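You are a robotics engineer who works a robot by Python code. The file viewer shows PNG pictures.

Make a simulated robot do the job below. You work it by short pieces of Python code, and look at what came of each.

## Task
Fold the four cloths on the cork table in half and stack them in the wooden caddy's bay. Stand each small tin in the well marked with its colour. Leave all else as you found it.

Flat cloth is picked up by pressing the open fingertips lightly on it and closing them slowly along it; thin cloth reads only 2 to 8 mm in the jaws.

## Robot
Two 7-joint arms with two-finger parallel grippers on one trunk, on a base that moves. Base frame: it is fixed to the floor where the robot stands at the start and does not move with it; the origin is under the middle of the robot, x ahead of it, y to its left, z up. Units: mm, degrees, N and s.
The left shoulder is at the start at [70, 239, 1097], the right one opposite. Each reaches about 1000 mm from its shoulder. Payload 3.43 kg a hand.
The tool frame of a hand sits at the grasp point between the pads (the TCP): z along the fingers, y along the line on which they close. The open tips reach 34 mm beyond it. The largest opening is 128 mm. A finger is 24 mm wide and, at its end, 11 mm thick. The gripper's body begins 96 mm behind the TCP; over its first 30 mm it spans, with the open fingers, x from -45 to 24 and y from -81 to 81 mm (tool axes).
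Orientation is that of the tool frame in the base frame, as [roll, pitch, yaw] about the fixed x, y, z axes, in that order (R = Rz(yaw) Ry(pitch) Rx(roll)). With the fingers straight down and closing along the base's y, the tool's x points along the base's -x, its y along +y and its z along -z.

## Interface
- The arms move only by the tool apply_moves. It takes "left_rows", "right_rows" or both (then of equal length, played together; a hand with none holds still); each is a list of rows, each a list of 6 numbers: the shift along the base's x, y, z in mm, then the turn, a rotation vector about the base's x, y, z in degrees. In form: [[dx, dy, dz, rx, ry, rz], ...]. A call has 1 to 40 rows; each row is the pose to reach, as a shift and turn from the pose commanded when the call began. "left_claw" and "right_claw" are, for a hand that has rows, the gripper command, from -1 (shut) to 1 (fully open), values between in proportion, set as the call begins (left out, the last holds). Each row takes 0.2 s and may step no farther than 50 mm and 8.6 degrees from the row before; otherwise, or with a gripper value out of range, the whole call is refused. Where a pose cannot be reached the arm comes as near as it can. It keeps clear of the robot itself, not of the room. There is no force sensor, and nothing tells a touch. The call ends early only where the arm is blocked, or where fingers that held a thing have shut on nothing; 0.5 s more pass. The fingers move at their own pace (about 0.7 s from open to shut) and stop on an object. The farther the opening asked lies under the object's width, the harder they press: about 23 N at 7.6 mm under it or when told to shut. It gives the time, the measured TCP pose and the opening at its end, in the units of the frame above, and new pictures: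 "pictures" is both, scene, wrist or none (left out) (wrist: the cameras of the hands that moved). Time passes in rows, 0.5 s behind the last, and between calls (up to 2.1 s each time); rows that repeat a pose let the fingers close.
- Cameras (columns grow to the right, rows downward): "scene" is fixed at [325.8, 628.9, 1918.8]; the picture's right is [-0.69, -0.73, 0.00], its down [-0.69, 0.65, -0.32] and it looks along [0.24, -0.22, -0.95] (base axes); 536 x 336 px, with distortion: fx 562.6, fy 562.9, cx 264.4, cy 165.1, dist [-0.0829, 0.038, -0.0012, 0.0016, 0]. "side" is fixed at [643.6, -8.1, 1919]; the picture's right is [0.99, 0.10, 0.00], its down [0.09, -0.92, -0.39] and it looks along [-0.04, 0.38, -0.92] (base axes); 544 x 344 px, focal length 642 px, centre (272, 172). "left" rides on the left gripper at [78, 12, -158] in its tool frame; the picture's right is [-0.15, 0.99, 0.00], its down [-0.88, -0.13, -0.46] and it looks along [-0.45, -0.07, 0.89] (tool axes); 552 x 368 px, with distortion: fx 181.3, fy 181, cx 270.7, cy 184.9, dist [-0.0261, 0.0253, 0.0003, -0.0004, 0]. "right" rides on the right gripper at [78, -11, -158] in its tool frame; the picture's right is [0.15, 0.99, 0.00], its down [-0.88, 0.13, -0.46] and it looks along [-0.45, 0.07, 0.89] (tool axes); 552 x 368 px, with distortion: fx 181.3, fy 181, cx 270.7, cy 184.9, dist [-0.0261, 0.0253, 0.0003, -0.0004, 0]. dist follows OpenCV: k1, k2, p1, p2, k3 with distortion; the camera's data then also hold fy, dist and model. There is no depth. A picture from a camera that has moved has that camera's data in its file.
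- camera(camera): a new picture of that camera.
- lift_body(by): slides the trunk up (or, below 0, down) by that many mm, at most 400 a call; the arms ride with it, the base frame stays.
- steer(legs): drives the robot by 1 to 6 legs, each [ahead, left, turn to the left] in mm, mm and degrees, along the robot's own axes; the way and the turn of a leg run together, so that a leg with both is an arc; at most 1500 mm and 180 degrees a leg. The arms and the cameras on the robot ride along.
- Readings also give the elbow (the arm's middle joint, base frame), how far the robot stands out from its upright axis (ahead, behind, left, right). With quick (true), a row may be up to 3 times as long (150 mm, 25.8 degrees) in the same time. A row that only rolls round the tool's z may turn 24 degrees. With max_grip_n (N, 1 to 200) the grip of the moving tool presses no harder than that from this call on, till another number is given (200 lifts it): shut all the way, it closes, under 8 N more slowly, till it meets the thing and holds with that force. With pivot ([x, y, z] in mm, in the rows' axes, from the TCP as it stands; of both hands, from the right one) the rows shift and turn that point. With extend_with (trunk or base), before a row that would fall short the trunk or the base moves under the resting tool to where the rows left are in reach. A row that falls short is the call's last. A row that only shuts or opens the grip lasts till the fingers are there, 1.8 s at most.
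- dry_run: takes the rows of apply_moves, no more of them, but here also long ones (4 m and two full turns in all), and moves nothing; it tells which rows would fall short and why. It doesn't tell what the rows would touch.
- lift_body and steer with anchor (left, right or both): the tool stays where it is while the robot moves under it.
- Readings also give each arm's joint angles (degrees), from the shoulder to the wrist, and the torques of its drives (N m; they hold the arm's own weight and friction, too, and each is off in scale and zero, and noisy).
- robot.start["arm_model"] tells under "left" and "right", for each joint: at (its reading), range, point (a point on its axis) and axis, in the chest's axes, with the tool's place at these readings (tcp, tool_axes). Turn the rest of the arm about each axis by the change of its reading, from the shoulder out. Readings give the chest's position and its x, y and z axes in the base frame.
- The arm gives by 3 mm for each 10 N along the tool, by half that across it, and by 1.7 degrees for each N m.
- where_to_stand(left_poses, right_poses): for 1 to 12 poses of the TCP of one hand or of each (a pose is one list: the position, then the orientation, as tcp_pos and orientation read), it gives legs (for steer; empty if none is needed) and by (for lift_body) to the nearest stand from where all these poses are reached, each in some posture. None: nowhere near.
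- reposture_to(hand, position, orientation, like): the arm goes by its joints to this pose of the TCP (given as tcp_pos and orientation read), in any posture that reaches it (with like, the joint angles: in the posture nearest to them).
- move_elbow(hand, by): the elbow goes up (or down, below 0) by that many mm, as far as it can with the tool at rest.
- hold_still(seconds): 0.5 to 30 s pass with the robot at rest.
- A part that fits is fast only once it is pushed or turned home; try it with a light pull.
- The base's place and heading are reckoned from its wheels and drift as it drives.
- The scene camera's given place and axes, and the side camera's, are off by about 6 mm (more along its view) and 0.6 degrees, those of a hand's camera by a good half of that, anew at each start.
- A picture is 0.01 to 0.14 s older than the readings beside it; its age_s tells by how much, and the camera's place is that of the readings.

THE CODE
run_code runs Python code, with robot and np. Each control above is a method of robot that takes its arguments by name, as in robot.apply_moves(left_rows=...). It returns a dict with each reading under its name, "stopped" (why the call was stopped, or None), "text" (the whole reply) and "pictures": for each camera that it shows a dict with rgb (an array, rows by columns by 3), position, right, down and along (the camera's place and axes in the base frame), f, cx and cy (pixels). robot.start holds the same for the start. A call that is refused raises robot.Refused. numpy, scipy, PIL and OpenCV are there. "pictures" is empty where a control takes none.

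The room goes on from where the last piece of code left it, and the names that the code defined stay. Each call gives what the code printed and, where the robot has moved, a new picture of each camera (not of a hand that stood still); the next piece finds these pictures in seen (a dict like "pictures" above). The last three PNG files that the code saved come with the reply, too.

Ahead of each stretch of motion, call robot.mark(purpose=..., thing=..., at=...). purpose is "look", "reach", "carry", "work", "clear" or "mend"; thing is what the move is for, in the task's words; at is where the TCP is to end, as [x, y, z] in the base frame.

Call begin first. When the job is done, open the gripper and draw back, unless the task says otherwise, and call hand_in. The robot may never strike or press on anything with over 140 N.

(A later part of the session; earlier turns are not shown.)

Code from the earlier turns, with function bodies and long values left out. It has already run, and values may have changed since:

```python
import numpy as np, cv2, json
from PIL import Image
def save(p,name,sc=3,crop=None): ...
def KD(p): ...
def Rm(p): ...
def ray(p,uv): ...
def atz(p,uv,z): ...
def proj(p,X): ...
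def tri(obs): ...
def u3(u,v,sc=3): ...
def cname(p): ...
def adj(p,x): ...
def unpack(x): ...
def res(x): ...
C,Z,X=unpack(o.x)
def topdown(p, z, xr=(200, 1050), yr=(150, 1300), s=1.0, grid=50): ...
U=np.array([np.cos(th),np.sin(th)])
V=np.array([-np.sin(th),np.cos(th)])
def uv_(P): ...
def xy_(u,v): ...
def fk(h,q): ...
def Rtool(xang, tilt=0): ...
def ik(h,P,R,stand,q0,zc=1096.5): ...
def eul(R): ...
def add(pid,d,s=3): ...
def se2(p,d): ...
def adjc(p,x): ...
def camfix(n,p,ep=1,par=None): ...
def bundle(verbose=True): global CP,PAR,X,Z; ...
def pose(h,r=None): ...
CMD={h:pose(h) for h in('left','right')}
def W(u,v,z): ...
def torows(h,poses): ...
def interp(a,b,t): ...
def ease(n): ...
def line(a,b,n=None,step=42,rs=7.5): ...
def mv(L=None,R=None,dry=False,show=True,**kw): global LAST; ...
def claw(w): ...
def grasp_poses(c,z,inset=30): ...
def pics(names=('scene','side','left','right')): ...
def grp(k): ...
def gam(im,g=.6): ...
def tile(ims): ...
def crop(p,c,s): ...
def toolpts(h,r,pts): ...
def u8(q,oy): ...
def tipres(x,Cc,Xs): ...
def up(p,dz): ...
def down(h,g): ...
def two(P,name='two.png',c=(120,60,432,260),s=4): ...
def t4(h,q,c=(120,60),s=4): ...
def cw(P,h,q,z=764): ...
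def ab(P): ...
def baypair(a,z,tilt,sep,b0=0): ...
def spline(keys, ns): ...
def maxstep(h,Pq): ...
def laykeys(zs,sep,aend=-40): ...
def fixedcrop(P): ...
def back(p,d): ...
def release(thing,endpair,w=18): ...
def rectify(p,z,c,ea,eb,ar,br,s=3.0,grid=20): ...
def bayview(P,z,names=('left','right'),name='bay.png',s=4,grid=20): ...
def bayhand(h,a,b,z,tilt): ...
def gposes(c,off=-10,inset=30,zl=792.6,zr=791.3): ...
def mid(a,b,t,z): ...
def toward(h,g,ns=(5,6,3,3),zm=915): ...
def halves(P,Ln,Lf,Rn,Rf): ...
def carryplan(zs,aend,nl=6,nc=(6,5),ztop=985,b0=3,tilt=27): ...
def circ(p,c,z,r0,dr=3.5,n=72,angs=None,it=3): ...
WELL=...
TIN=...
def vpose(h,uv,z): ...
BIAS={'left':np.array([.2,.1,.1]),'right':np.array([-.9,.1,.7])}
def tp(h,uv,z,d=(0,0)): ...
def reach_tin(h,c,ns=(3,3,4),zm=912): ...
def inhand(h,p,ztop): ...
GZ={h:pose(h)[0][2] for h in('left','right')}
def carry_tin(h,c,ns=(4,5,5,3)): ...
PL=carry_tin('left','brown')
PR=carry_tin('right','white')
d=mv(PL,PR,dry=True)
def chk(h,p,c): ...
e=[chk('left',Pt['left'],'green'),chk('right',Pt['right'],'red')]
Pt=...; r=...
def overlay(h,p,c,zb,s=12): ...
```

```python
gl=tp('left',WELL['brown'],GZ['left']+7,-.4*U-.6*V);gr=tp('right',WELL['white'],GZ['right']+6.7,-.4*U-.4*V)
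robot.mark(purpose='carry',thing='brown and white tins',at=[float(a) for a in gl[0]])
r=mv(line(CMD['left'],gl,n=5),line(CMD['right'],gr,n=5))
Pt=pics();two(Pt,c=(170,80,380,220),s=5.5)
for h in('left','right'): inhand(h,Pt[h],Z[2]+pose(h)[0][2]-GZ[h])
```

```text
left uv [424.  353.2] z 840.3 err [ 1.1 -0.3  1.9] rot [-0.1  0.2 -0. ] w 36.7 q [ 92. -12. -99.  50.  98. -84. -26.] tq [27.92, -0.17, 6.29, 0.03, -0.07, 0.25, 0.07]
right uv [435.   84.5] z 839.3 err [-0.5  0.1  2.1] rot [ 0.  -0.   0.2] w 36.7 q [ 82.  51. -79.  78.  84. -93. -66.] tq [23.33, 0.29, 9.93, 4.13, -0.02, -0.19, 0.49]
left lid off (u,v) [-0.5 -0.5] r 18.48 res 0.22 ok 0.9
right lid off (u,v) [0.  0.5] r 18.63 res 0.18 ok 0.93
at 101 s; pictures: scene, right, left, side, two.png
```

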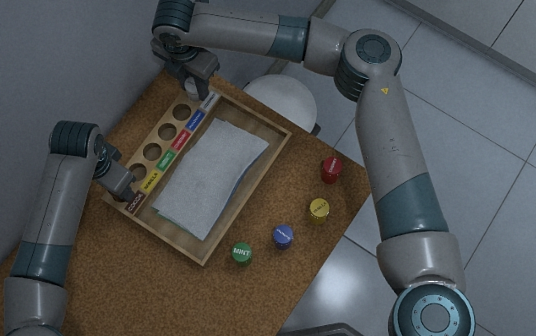

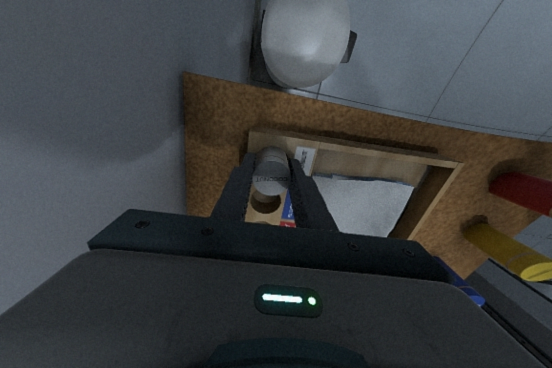

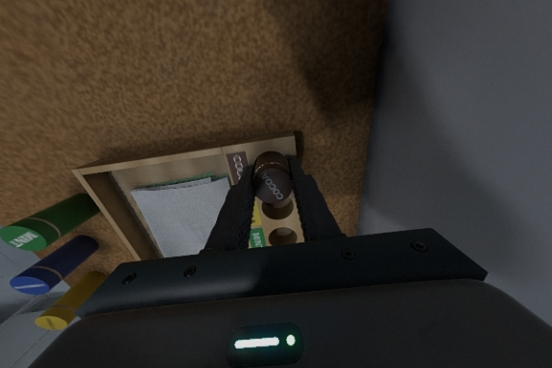

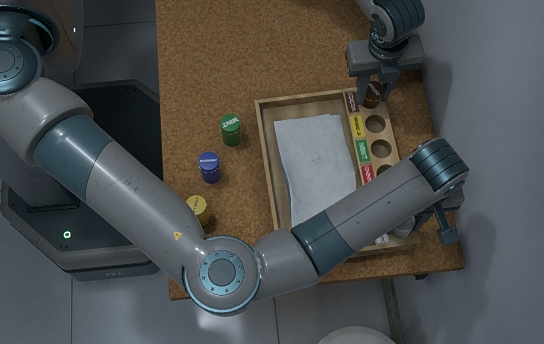

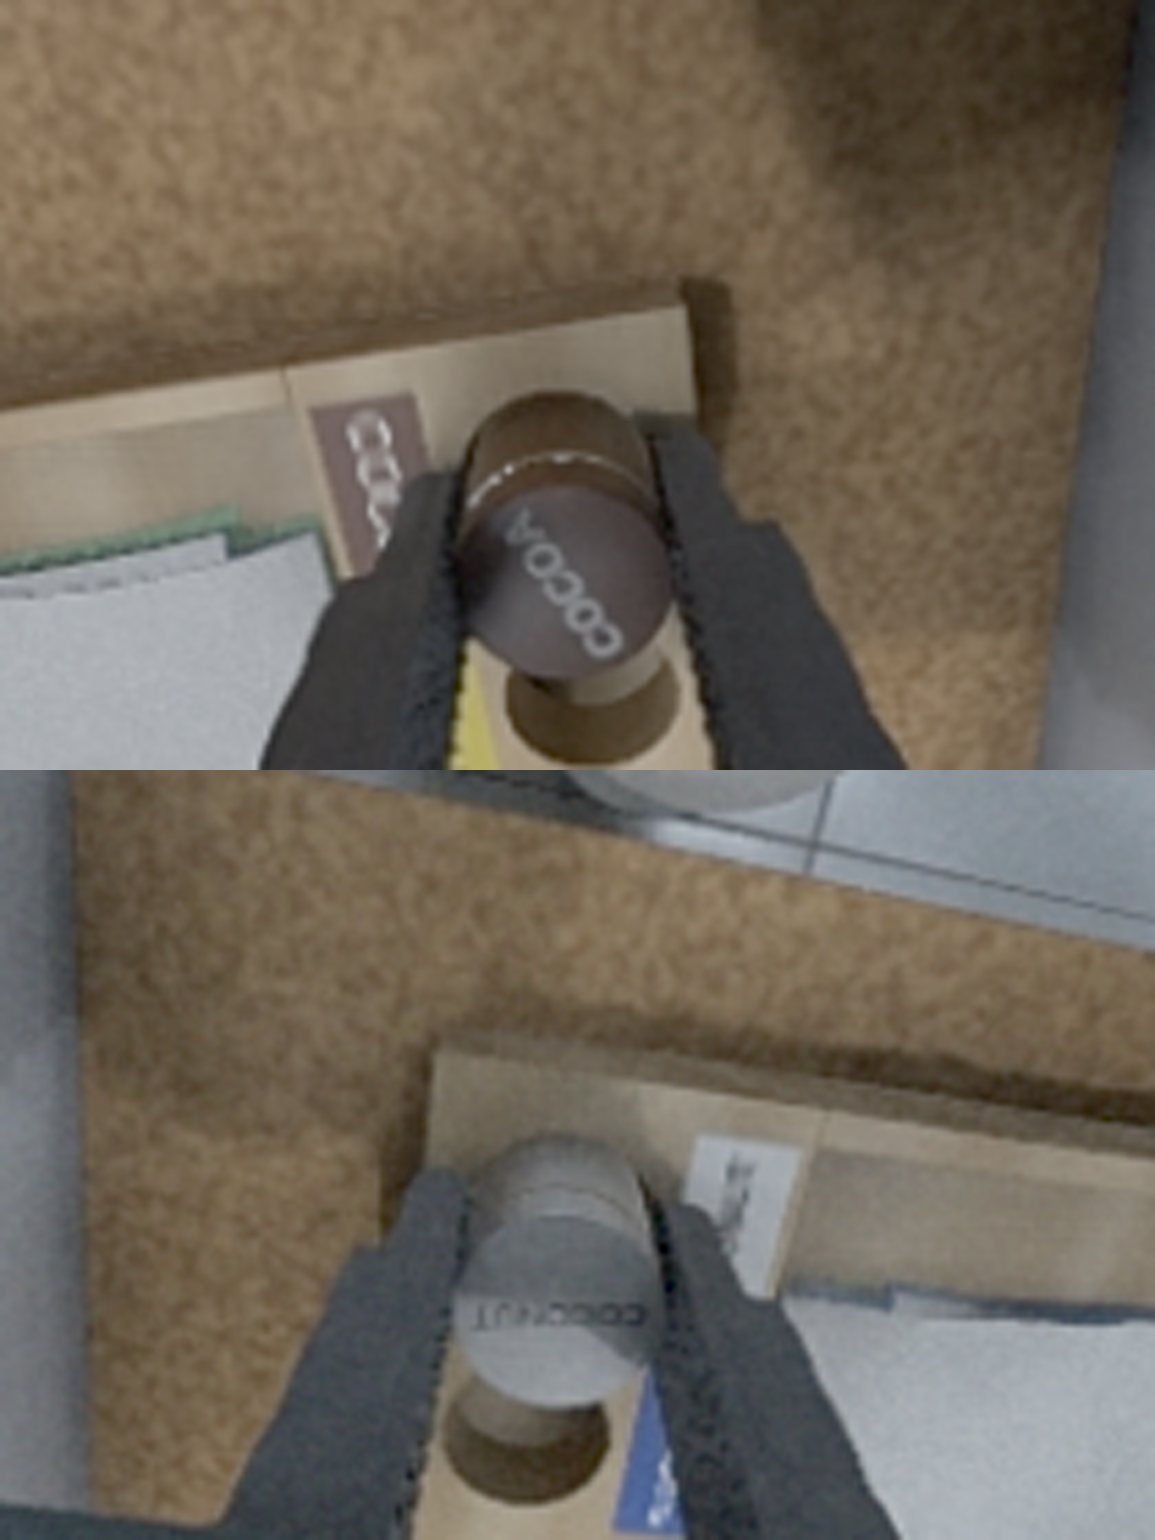

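```python
def next_tin(h,c,ns=(3,5,5,4)):
    cu=CMD[h];g=tp(h,TIN[c],831)
    return [cu]*2+spline([cu,mid(cu,g,.005,893),mid(cu,g,.5,908),up(g,56),g],ns)
PR=next_tin('right','red');cu=CMD['left'];rest=vpose('left',(300,700),930)
PL=[cu]*2+spline([cu,mid(cu,rest,.005,893),mid(cu,rest,.5,925),rest],(3,6,8))
print(maxstep('left',PL),maxstep('right',PR),len(PL),len(PR))
d=mv(PL,PR,dry=True)
if 'every row' in d['text']:
    robot.mark(purpose='reach',thing='red tin',at=[float(a) for a in PR[-1][0]])
    r=mv(PL,PR,left_claw=claw(58),right_claw=claw(58))
    Pt=pics();inhand('right',Pt['right'],Z[2]);fixedcrop(Pt)
```

```text
(np.float64(40.1), np.float64(0.0)) (np.float64(44.9), np.float64(0.0)) 19 19
every row is in reach
left uv [300.6 700.1] z 930.5 err [0.6 0.2 0.5] rot [-0.1  0.1 -0. ] w 58.0 q [104.  40. -97. 112. 100. -88. -16.] tq [24.52, -2.25, 9.06, -1.05, 0.0, 0.08, 0.0]
right uv [95.3 65.4] z 831.0 err [-1.  -0.1  0.7] rot [0.1 0.1 0.1] w 58.0 q [ 73.  93. -79. 138.  86. -85. -47.] tq [7.68, 3.83, 9.05, 4.33, -0.14, -0.28, 0.54]
right lid off (u,v) [ 0.1 -0.2] r 18.73 res 0.2 ok 0.88
at 106 s; pictures: scene, right, left, side, fx.png
```

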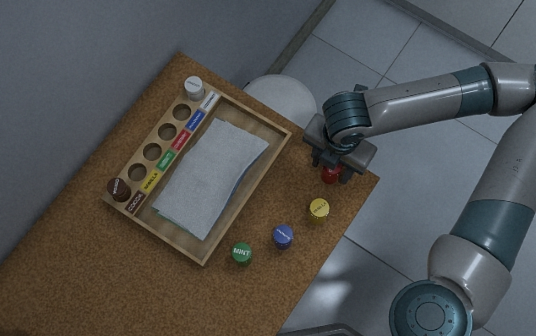

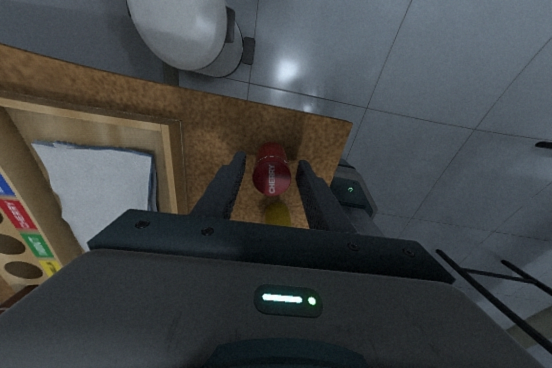

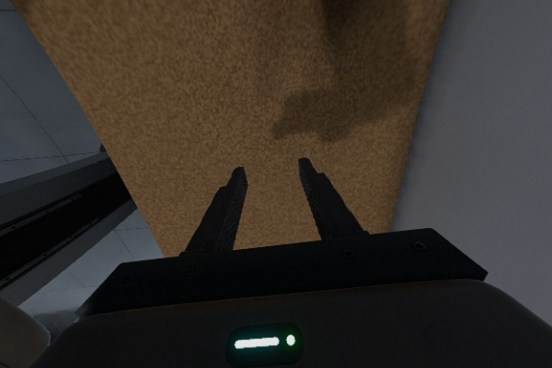

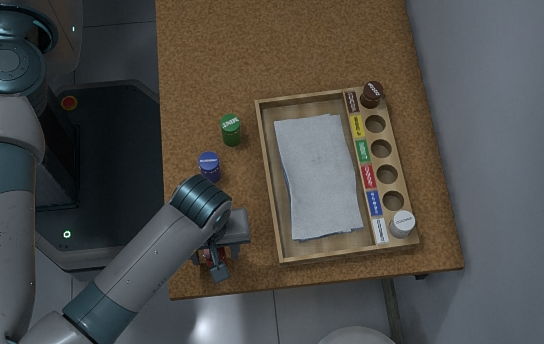

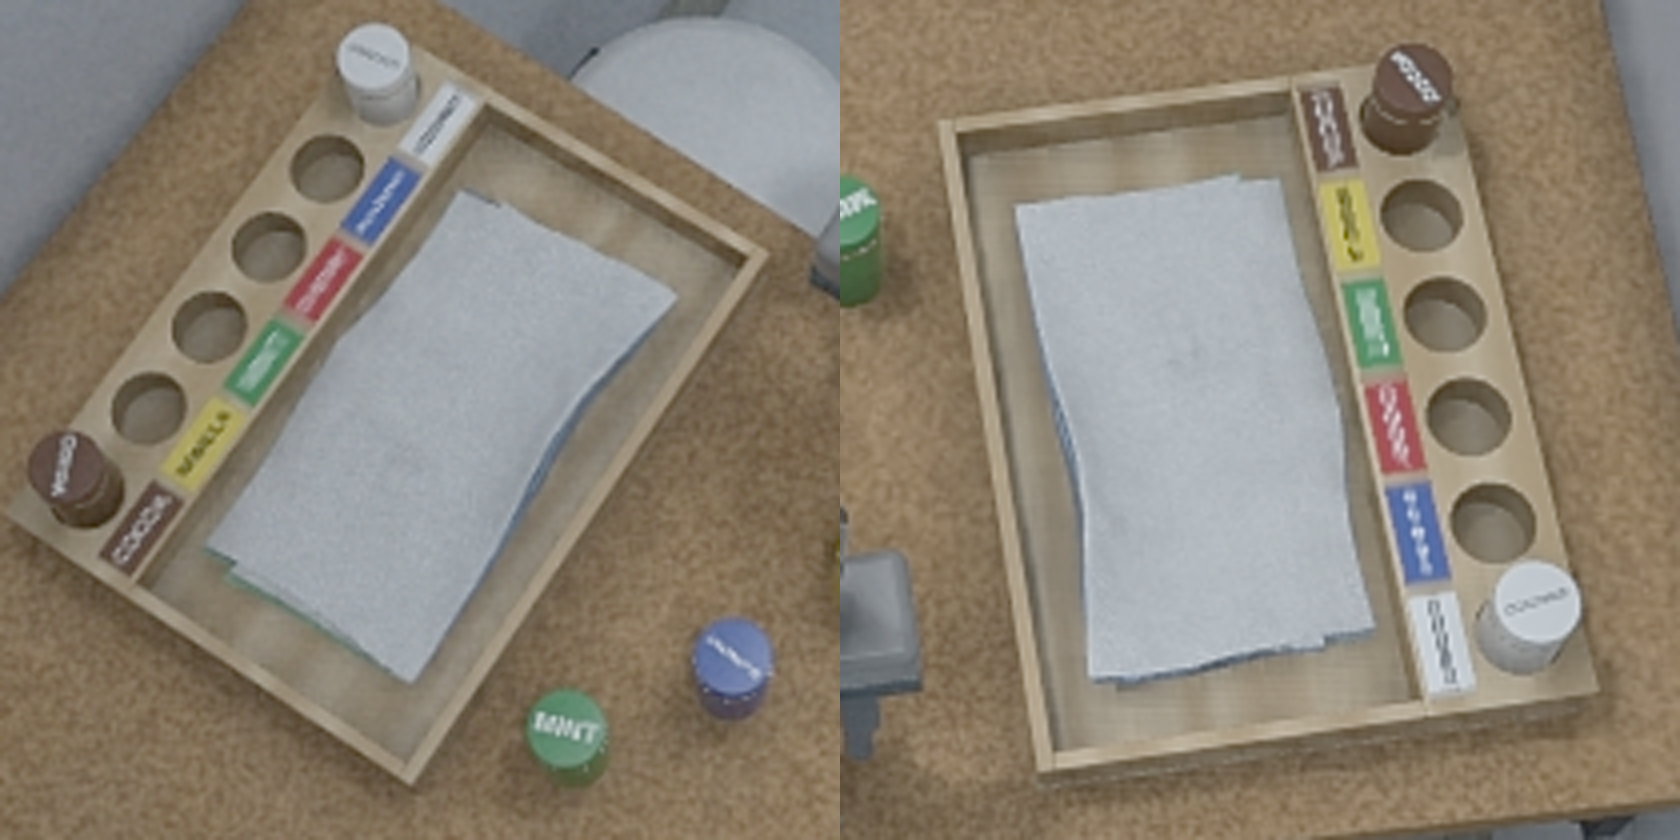

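```python
def place_tin(c,ns=(4,5,5,3)):
    global Pt
    h='right'
    robot.mark(purpose='reach',thing=c+' tin',at=[float(a) for a in CMD[h][0]])
    r=mv(R=[CMD[h]]*2,right_claw=-1,max_grip_n=15)
    if not 32<r['right_width']<40: print('bad grip');return False
    GZ[h]=pose(h)[0][2]
    PR=carry_tin(h,c,ns);print(maxstep(h,PR));d=mv(R=PR,dry=True)
    if 'every row' not in d['text']: return False
    robot.mark(purpose='carry',thing=c+' tin',at=[float(a) for a in W(*WELL[c],839)])
    r=mv(R=PR);p=pics(('right',))['right'];P_=pose(h)[0]
    d=inhand(h,p,Z[2]+P_[2]-GZ[h]);Image.fromarray(overlay(h,p,c,761.8+P_[2]-GZ[h])).save('o.png')
    if d is None or r['stopped']: return False
    e=xy_(*WELL[c])-(P_[:2]+d);print('tin to well',e.round(2))
    if np.linalg.norm(e)>1.8: return False
    g=(CMD[h][0]+np.r_[e,0],CMD[h][1]);g[0][2]=GZ[h]+6.7-BIAS[h][2]
    r=mv(R=line(CMD[h],g,n=5));Pt=pics();inhand(h,Pt[h],Z[2]+pose(h)[0][2]-GZ[h])
    print('seated at +',round(pose(h)[0][2]-GZ[h],1));return True
print(place_tin('red'))
```

```text
right uv [95.2 65. ] z 830.7 err [-1.  -0.5  0.4] rot [0.1 0.2 0.2] w 36.7 q [ 73.  93. -79. 138.  86. -85. -47.] tq [7.19, 4.0, 9.16, 3.7, -0.12, -0.33, 0.58]
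(np.float64(46.5), np.float64(0.0))
every row is in reach
right uv [430.4 193.3] z 872.6 err [-0.9  0.5  0.6] rot [ 0.  -0.   0.1] w 36.7 q [ 84.  45. -77.  86.  85. -98. -52.] tq [25.61, -1.03, 10.99, 4.47, -0.06, -0.24, 0.64]
right lid off (u,v) [0.1 0.4] r 18.74 res 0.21 ok 0.83
tin to well [-0.  -0.8]
right uv [430.4 192.8] z 838.7 err [-0.8  0.8  2. ] rot [ 0.  -0.1  0.1] w 36.7 q [ 81.  45. -78.  86.  83. -95. -52.] tq [22.73, -0.02, 10.63, 4.27, -0.05, -0.21, 0.53]
right lid off (u,v) [0.  0.3] r 18.76 res 0.2 ok 0.86
seated at + 8.0
True
at 113 s; pictures: scene, right, side, o.png
```

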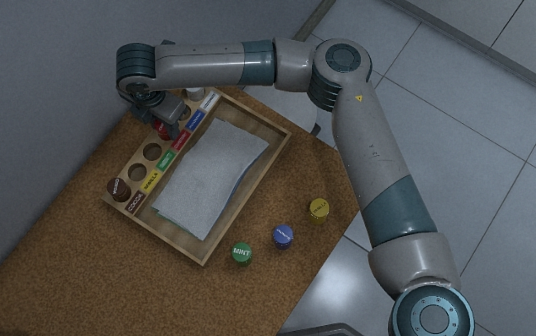

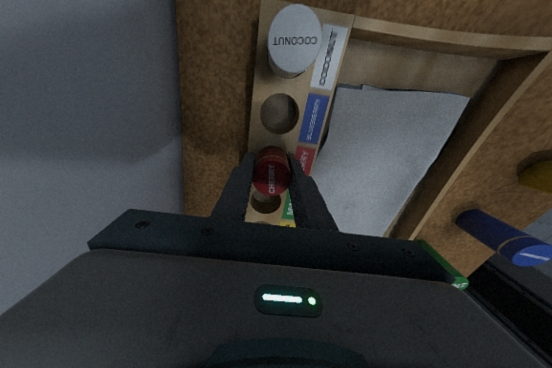

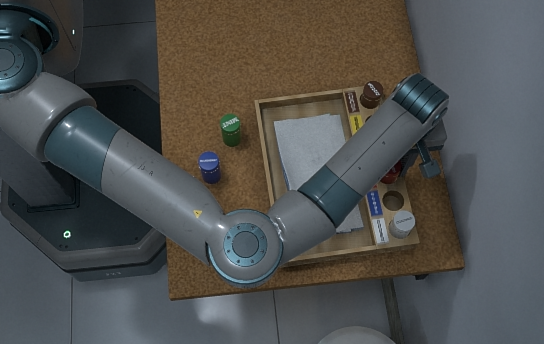

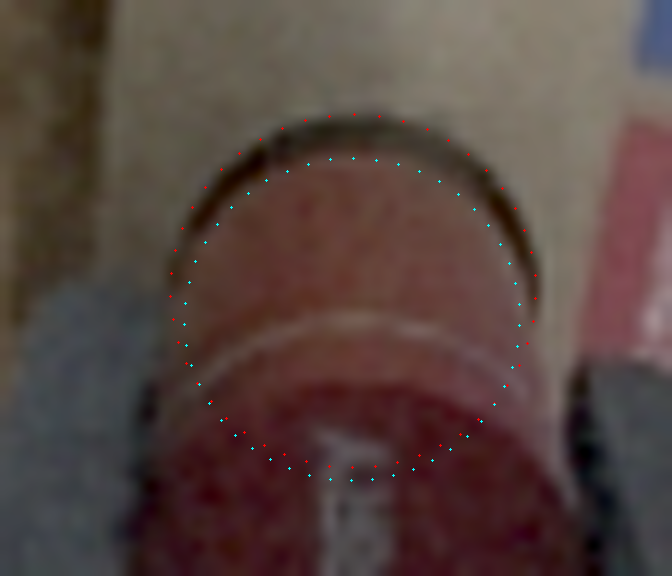

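```python
cu=CMD['right'];e=up(cu,60)
robot.mark(purpose='clear',thing='red tin',at=[float(a) for a in e[0]])
r=mv(R=[cu]*2+line(cu,e,n=3),right_claw=claw(58))
robot.mark(purpose='reach',thing='green tin',at=[float(a) for a in W(*TIN['green'],831)])
r=robot.lift_body(by=255,anchor='both');LAST=r;print(r['text'])
for h in('left','right'): print(h,pose(h)[0]-CMD[h][0])
PR=reach_tin('right','green',(5,5,4),908);print(maxstep('right',PR))
d=mv(R=PR,dry=True)
```

```text
right uv [430.4 192.4] z 897.1 err [-0.7  0.4  0.4] rot [ 0.  -0.1  0.1] w 58.0 q [  86.   44.  -77.   86.   86. -100.  -52.] tq [25.52, -1.79, 10.69, 3.53, 0.05, -0.5, 0.58]
time: 118.8
left_tcp_pos: [580.8, 953.7, 929.2]
left_orientation: [-179.8, 0.0, 104.4]
left_width: 58.0
left_joint angles: [82.5, 37.1, -109.1, 107.2, 76.5, -69.5, -14.1]
left_joint torques: [24.69, 0.88, 8.63, 2.56, -0.14, 0.15, 0.07]
left_elbow: [399.0, 1213.0, 1292.0]
right_tcp_pos: [812.6, 483.3, 896.9]
right_orientation: [-179.9, 0.1, -75.4]
right_width: 58.0
right_joint angles: [66.8, 40.8, -83.4, 76.4, 74.8, -77.2, -56.1]
right_joint torques: [25.41, 2.54, 9.88, 5.01, -0.08, -0.39, 0.59]
right_elbow: [567.0, 259.0, 1217.0]
trunk travel left (down, up): [-832.0, 108.0]
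robot x, y, heading: [81.8, 663.4, 12.2]
stands out: [740.0, 300.0, 550.0, 570.0]
chest position: [88.1, 661.5, 1349.6]
chest axes: [[0.9775, 0.2107, -0.0044], [-0.2107, 0.9775, 0.0003], [0.0044, 0.0006, 1.0]]
left [ 0.1  0.8 -0.8]
right [-1.1  0.6  0.2]
(np.float64(40.3), np.float64(0.0))
every row is in reach
at 119 s; pictures: scene, right, side
```

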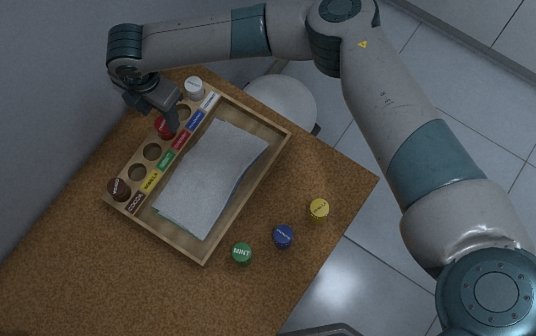

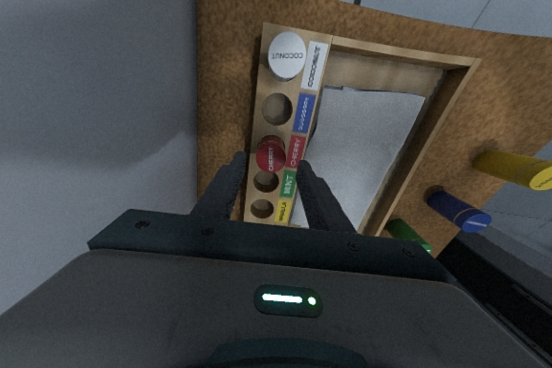

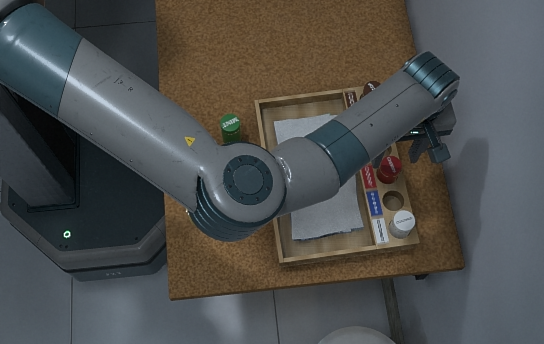

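```python
r=mv(R=PR);d=inhand('right',pics(('right',))['right'],Z[2])
if d is not None and np.linalg.norm(d)<2.2 and not r['stopped']: print(place_tin('green'))
```

```text
right uv [142.8 314. ] z 831.1 err [-1.   0.7  0.8] rot [0.1 0.  0.1] w 58.0 q [ 50.  46. -92. 124.  49. -81. -11.] tq [16.8, 3.68, 7.82, 7.32, -0.01, -0.26, 0.63]
right lid off (u,v) [-0.2 -0.3] r 18.73 res 0.17 ok 0.94
right uv [143.1 313.4] z 831.2 err [-0.6  0.1  0.9] rot [0.  0.3 0.1] w 37.1 q [ 50.  46. -92. 124.  49. -80. -11.] tq [16.71, 3.48, 8.35, 7.61, -0.08, -0.41, 0.66]
(np.float64(38.1), np.float64(0.0))
every row is in reach
right uv [427.8 247. ] z 873.6 err [-1.1  0.4  1.1] rot [-0.  -0.2  0.1] w 37.1 q [ 65.  36. -83.  76.  72. -77. -51.] tq [25.25, 1.39, 10.12, 5.49, -0.04, -0.29, 0.58]
right lid off (u,v) [ 0.1 -0.2] r 18.85 res 0.2 ok 0.89
tin to well [-0.  -0.1]
right uv [427.8 247.1] z 839.2 err [-1.1  0.6  2. ] rot [-0.1 -0.1  0.1] w 37.1 q [ 63.  34. -85.  72.  71. -73. -53.] tq [24.87, 2.12, 8.62, 4.98, -0.03, -0.11, 0.59]
right lid off (u,v) [ 0.3 -0.3] r 18.79 res 0.21 ok 0.94
seated at + 8.0
True
at 129 s; pictures: scene, right, side, o.png
```

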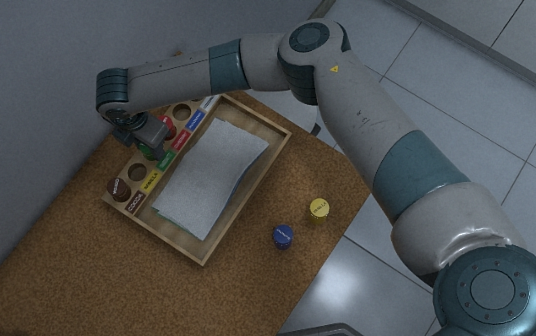

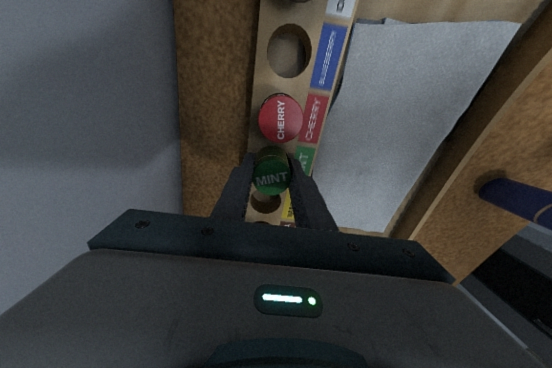

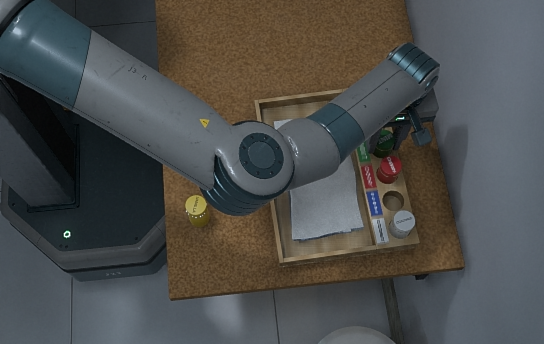

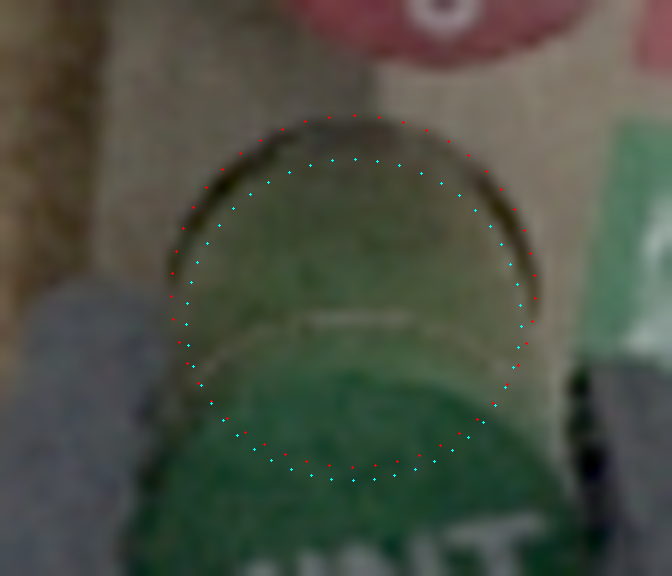

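```python
def do_tin(c,ns=(4,5,5,3)):
    PR=next_tin('right',c);print(maxstep('right',PR));d=mv(R=PR,dry=True)
    if 'every row' not in d['text']: return False
    robot.mark(purpose='reach',thing=c+' tin',at=[float(a) for a in PR[-1][0]])
    r=mv(R=PR,right_claw=claw(58));d=inhand('right',pics(('right',))['right'],Z[2])
    if d is None or np.linalg.norm(d)>2.2 or r['stopped']: return False
    return place_tin(c,ns)
print(do_tin('blue'))
```

```text
(np.float64(43.8), np.float64(0.0))
every row is in reach
right uv [ 96.9 238.7] z 831.8 err [-1.1  0.3  1.5] rot [-0.   0.2  0.1] w 58.0 q [ 46.  58. -93. 130.  46. -76. -14.] tq [12.49, 6.61, 6.45, 8.04, -0.1, -0.3, 0.57]
right lid off (u,v) [ 0.1 -0.1] r 18.75 res 0.14 ok 0.93
right uv [ 96.9 238.3] z 831.3 err [-1.  -0.1  1. ] rot [-0.1  0.3  0.1] w 36.7 q [ 46.  58. -93. 130.  46. -76. -15.] tq [13.37, 6.49, 7.72, 7.41, 0.04, -0.34, 0.56]
(np.float64(45.5), np.float64(0.0))
every row is in reach
right uv [432.8 139. ] z 873.4 err [-0.7  0.2  0.8] rot [-0.1 -0.1  0.2] w 36.7 q [ 64.  43. -82.  71.  75. -74. -64.] tq [24.86, 2.65, 9.41, 4.54, -0.13, -0.27, 0.64]
right lid off (u,v) [ 0.2 -1.4] r 20.15 res 0.22 ok 0.9
tin to well [-0.7  1.2]
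right uv [432.3 140.1] z 839.5 err [-0.6 -0.1  2.2] rot [-0.1 -0.1  0.1] w 36.7 q [ 62.  41. -84.  67.  75. -71. -65.] tq [22.94, 2.63, 8.91, 4.98, 0.19, -0.26, 0.6]
right lid off (u,v) [ 0.2 -1.4] r 20.25 res 0.4 ok 0.92
seated at + 8.2
True
at 140 s; pictures: scene, right, side, o.png
```

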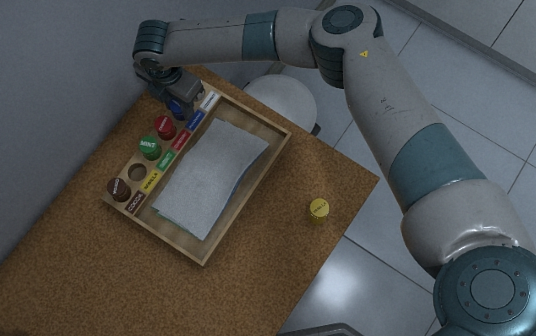

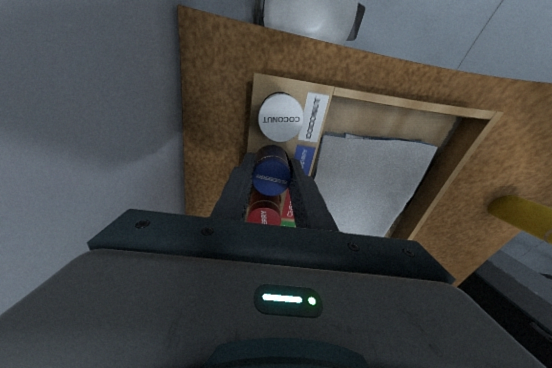

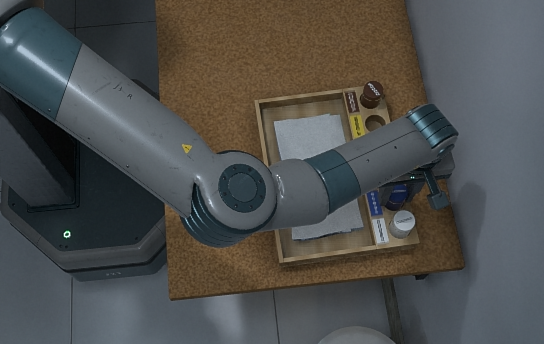

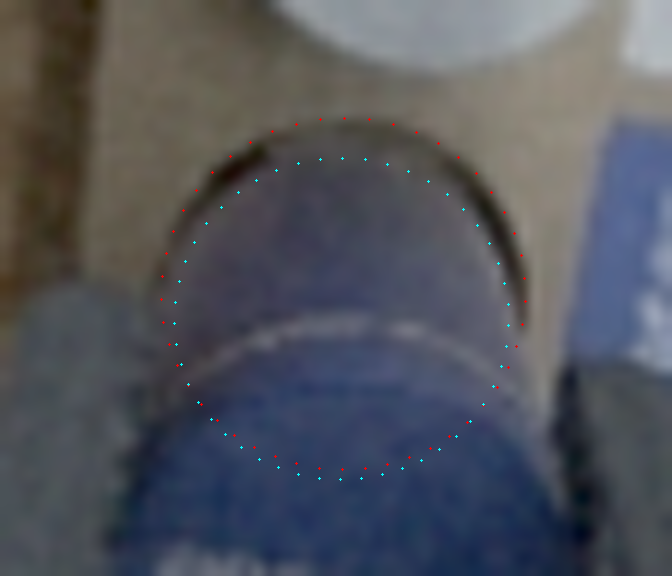

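```python
def inhand(h,p,ztop):
    P_,R_=pose(h);f=circ(camfix(h,p),P_,ztop,18.7,dr=1.8)
    if f is None: print('no fit');return None
    d=f[0]-P_[:2];print(h,'lid off (u,v)',np.array([d@U,d@V]).round(2),'r',round(f[1],2),'res',round(f[2],2))
    return d if 18.2<f[1]<19.3 else None
print(do_tin('yellow',(4,6,5,3)))
```

```text
(np.float64(48.1), np.float64(0.0))
every row is in reach
right uv [ 69.  154.1] z 831.1 err [-0.7  0.2  0.8] rot [-0.1 -0.1  0.1] w 58.0 q [ 44.  71. -94. 130.  45. -66. -23.] tq [9.96, 8.68, 6.35, 7.48, -0.13, -0.42, 0.54]
right lid off (u,v) [-0.4  0.1] r 18.72 res 0.2
right uv [ 69.  153.8] z 831.1 err [-0.7 -0.1  0.8] rot [0.1 0.1 0.1] w 37.1 q [ 44.  71. -94. 130.  45. -66. -23.] tq [10.43, 9.54, 6.34, 7.15, -0.16, -0.39, 0.43]
(np.float64(49.8), np.float64(0.0))
every row is in reach
right uv [425.6 300.6] z 873.0 err [-0.8  0.2  0.6] rot [-0.  -0.2  0.1] w 37.1 q [ 64.  31. -83.  77.  70. -78. -46.] tq [26.46, 1.34, 11.01, 5.5, -0.1, -0.4, 0.51]
right lid off (u,v) [-0.3  0.3] r 18.79 res 0.36
tin to well [ 0.3 -0.4]
right uv [425.6 299.9] z 839.1 err [-1.  -0.1  2. ] rot [ 0.  -0.1  0.1] w 37.1 q [ 63.  30. -85.  73.  69. -75. -48.] tq [24.57, 0.7, 9.54, 5.2, -0.07, -0.32, 0.42]
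right lid off (u,v) [0.1 0.3] r 18.91 res 0.2
seated at + 8.0
True
at 152 s; pictures: scene, right, side, o.png
```

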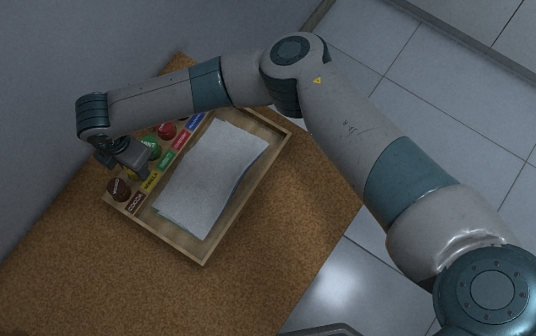

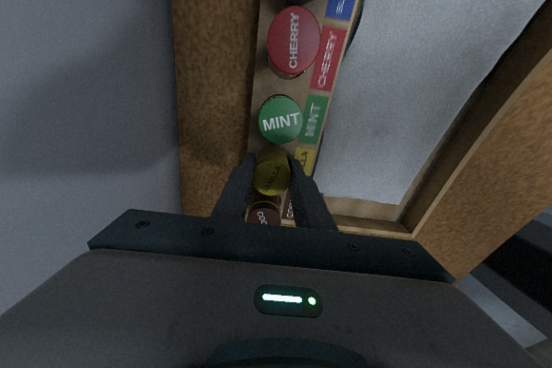

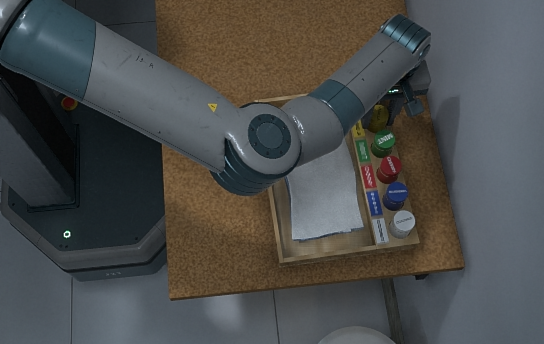

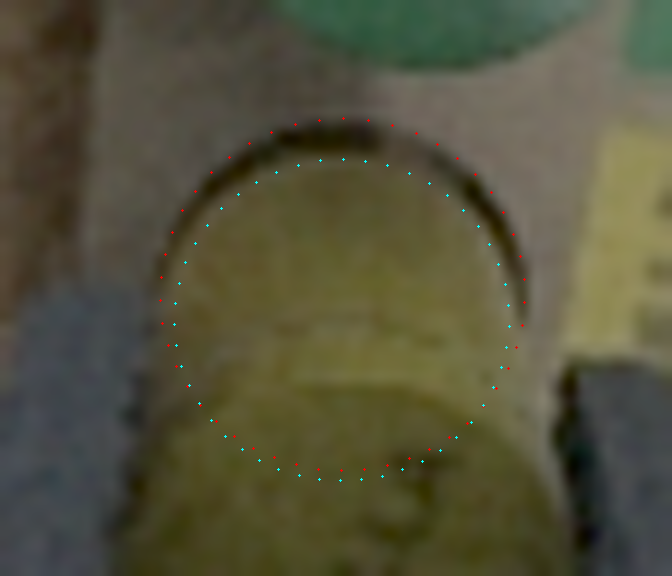

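```python
cu=CMD['right'];e=vpose('right',(120,40),975)
PR=[cu]*2+spline([cu,mid(cu,e,.005,897),mid(cu,e,.5,950),e],(3,6,6));print(maxstep('right',PR))
d=mv(R=PR,dry=True)
if 'every row' in d['text']:
    robot.mark(purpose='clear',thing='yellow tin',at=[float(a) for a in e[0]])
    r=mv(R=PR,right_claw=claw(80))
    Pf=pics();fixedcrop(Pf);save(gam(Pf['right']['rgb'],.7),'right.png')
    for c in WELL:
        f=circ(camfix('scene',Pf['scene']),xy_(*WELL[c]),Z[2]+8,18.7,dr=3)
        print(c,None if f is None else (uv_(f[0])-WELL[c]).round(1))
```

```text
(np.float64(43.6), np.float64(0.0))
every row is in reach
right uv [119.2  38.8] z 975.8 err [-0.5 -1.4  0.8] rot [-0.   0.   0.1] w 79.9 q [ 57.  89. -82. 128.  73. -71. -50.] tq [8.39, 8.54, 9.42, 5.48, -0.18, -0.43, 0.54]
brown [ 1.  -1.6]
yellow [ 0.8 -1.3]
green [ 0.7 -1.3]
red [ 1.  -1.5]
blue [ 0.7 -0.1]
white [ 1.1 -1.4]
at 157 s; pictures: scene, right, side, fx.png, right.png
```

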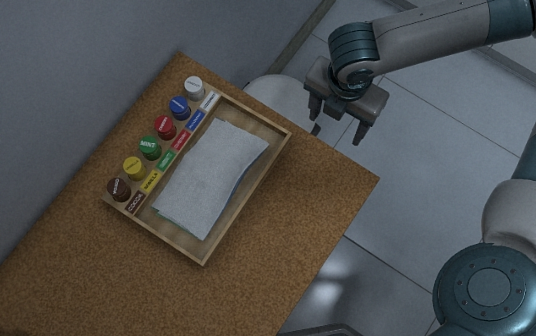

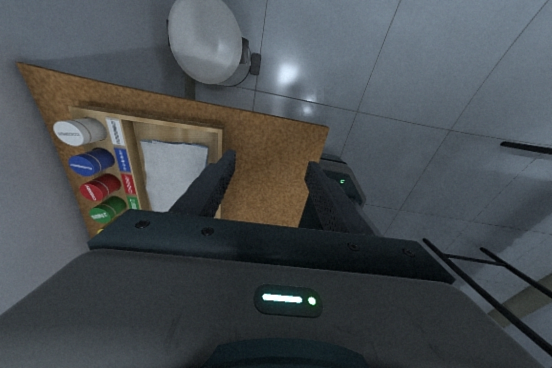

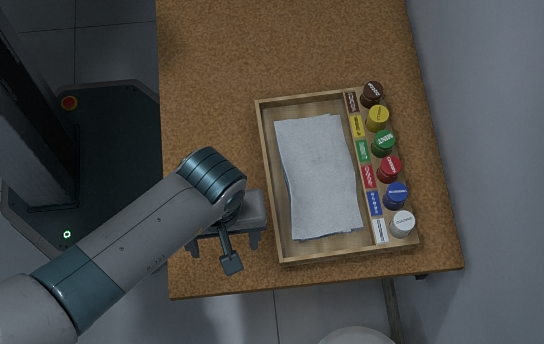

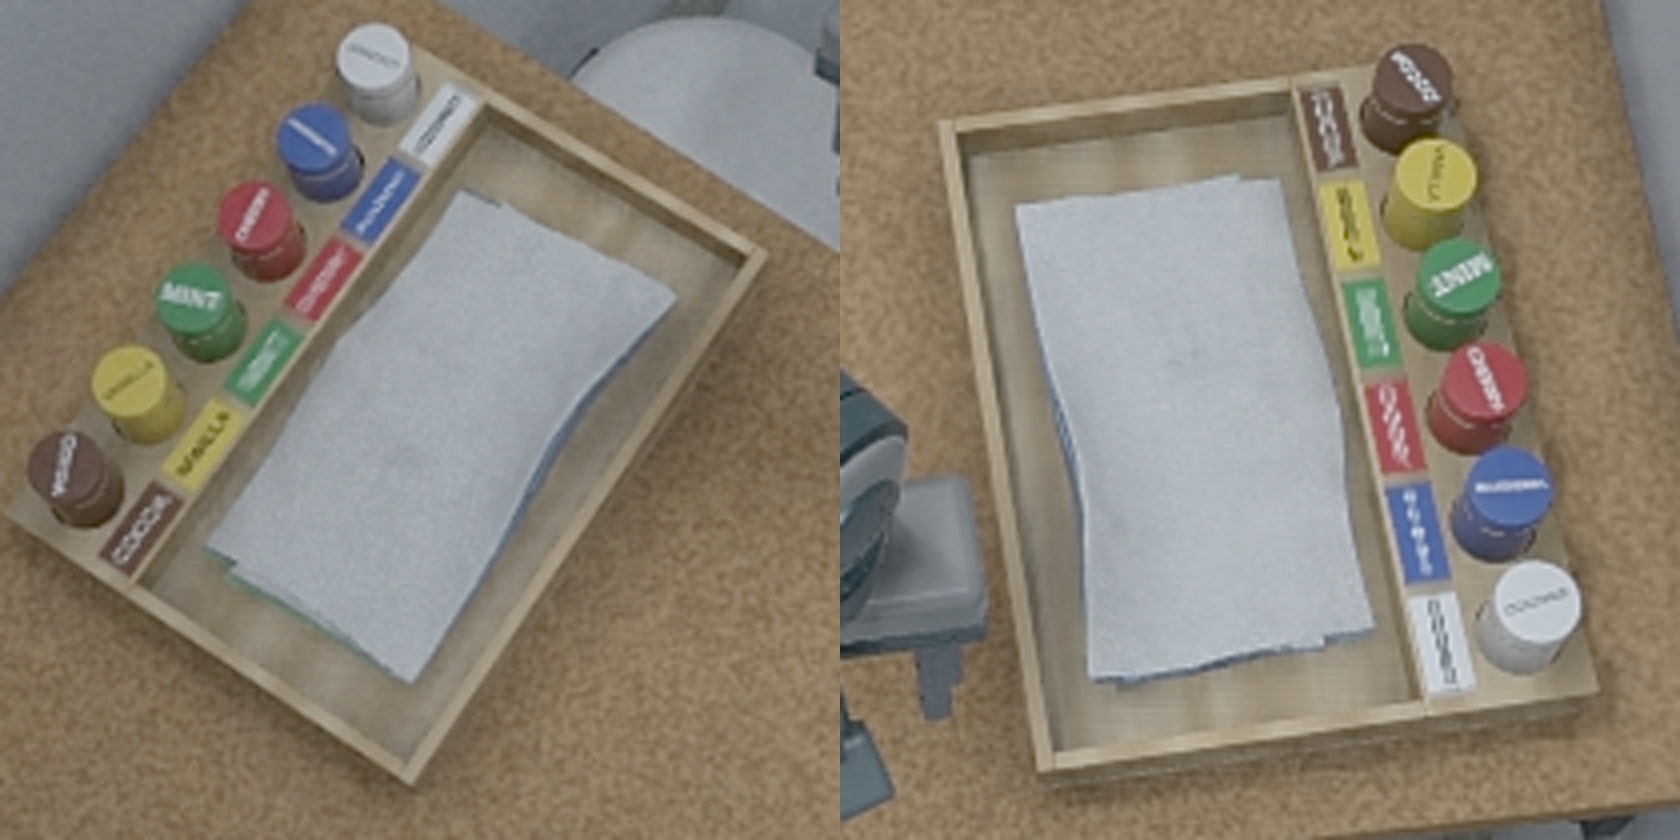

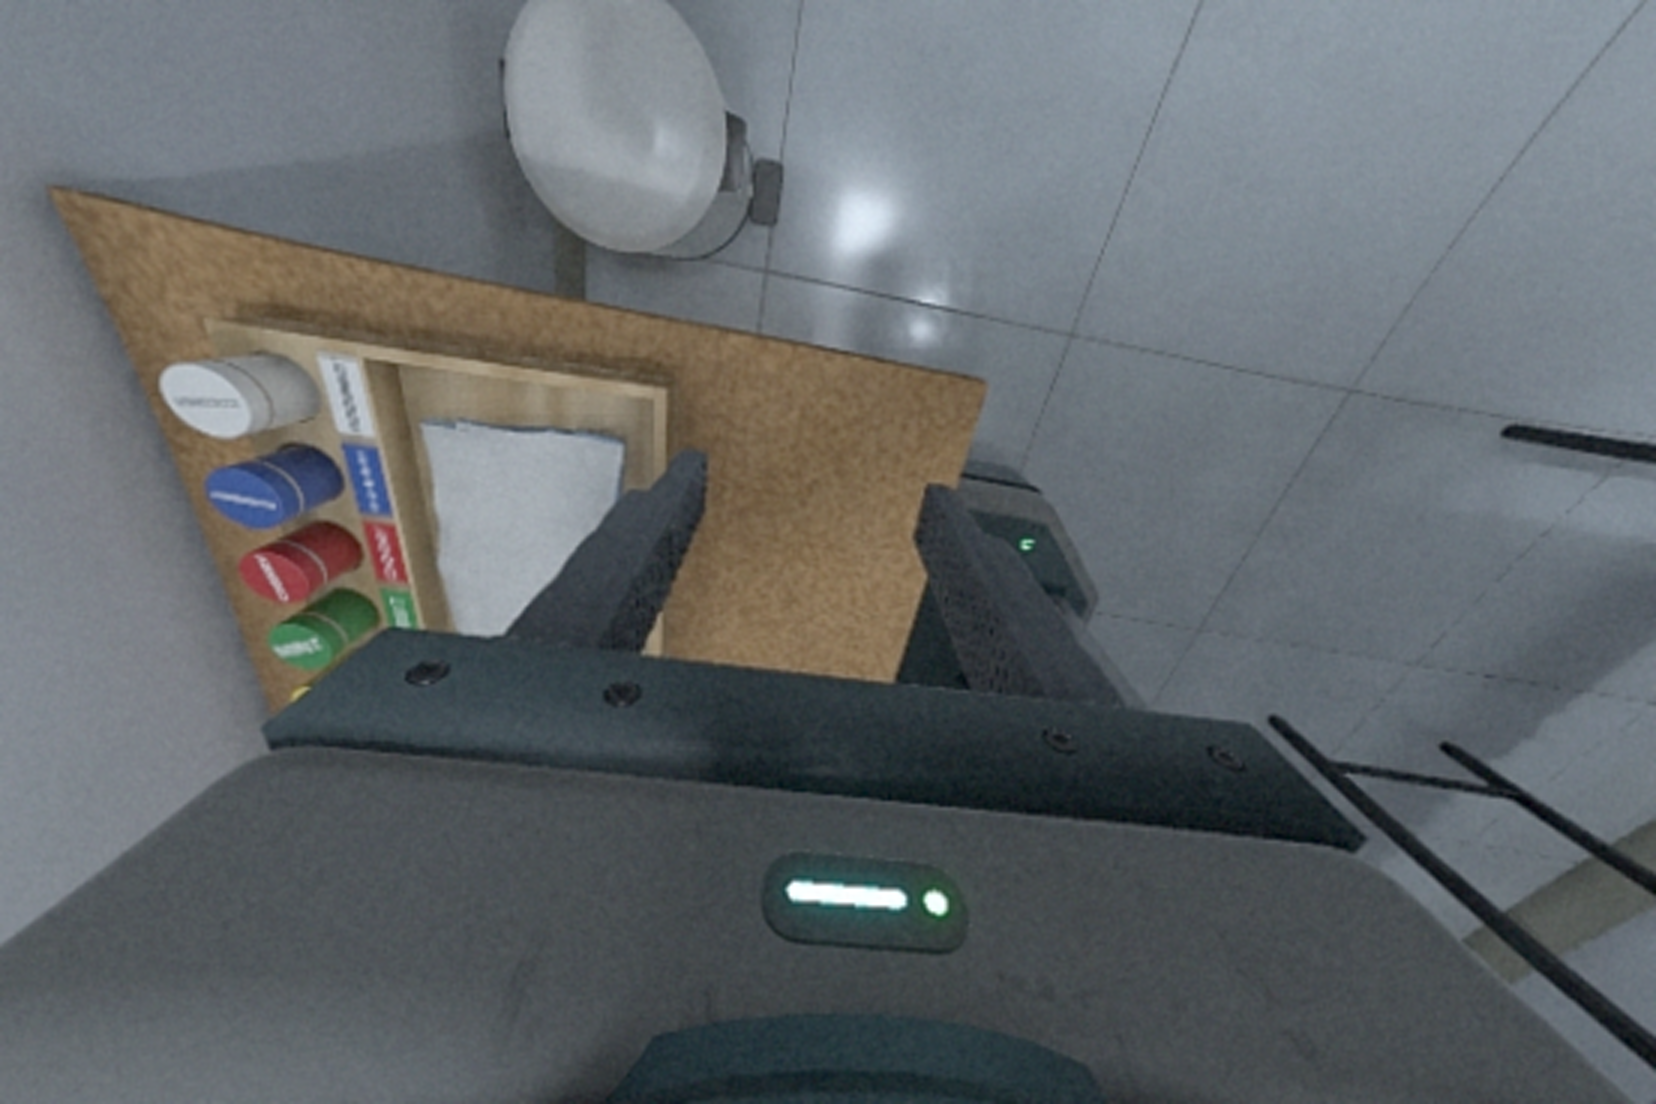

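Request:
hand_in()

```text
Handed in.
```

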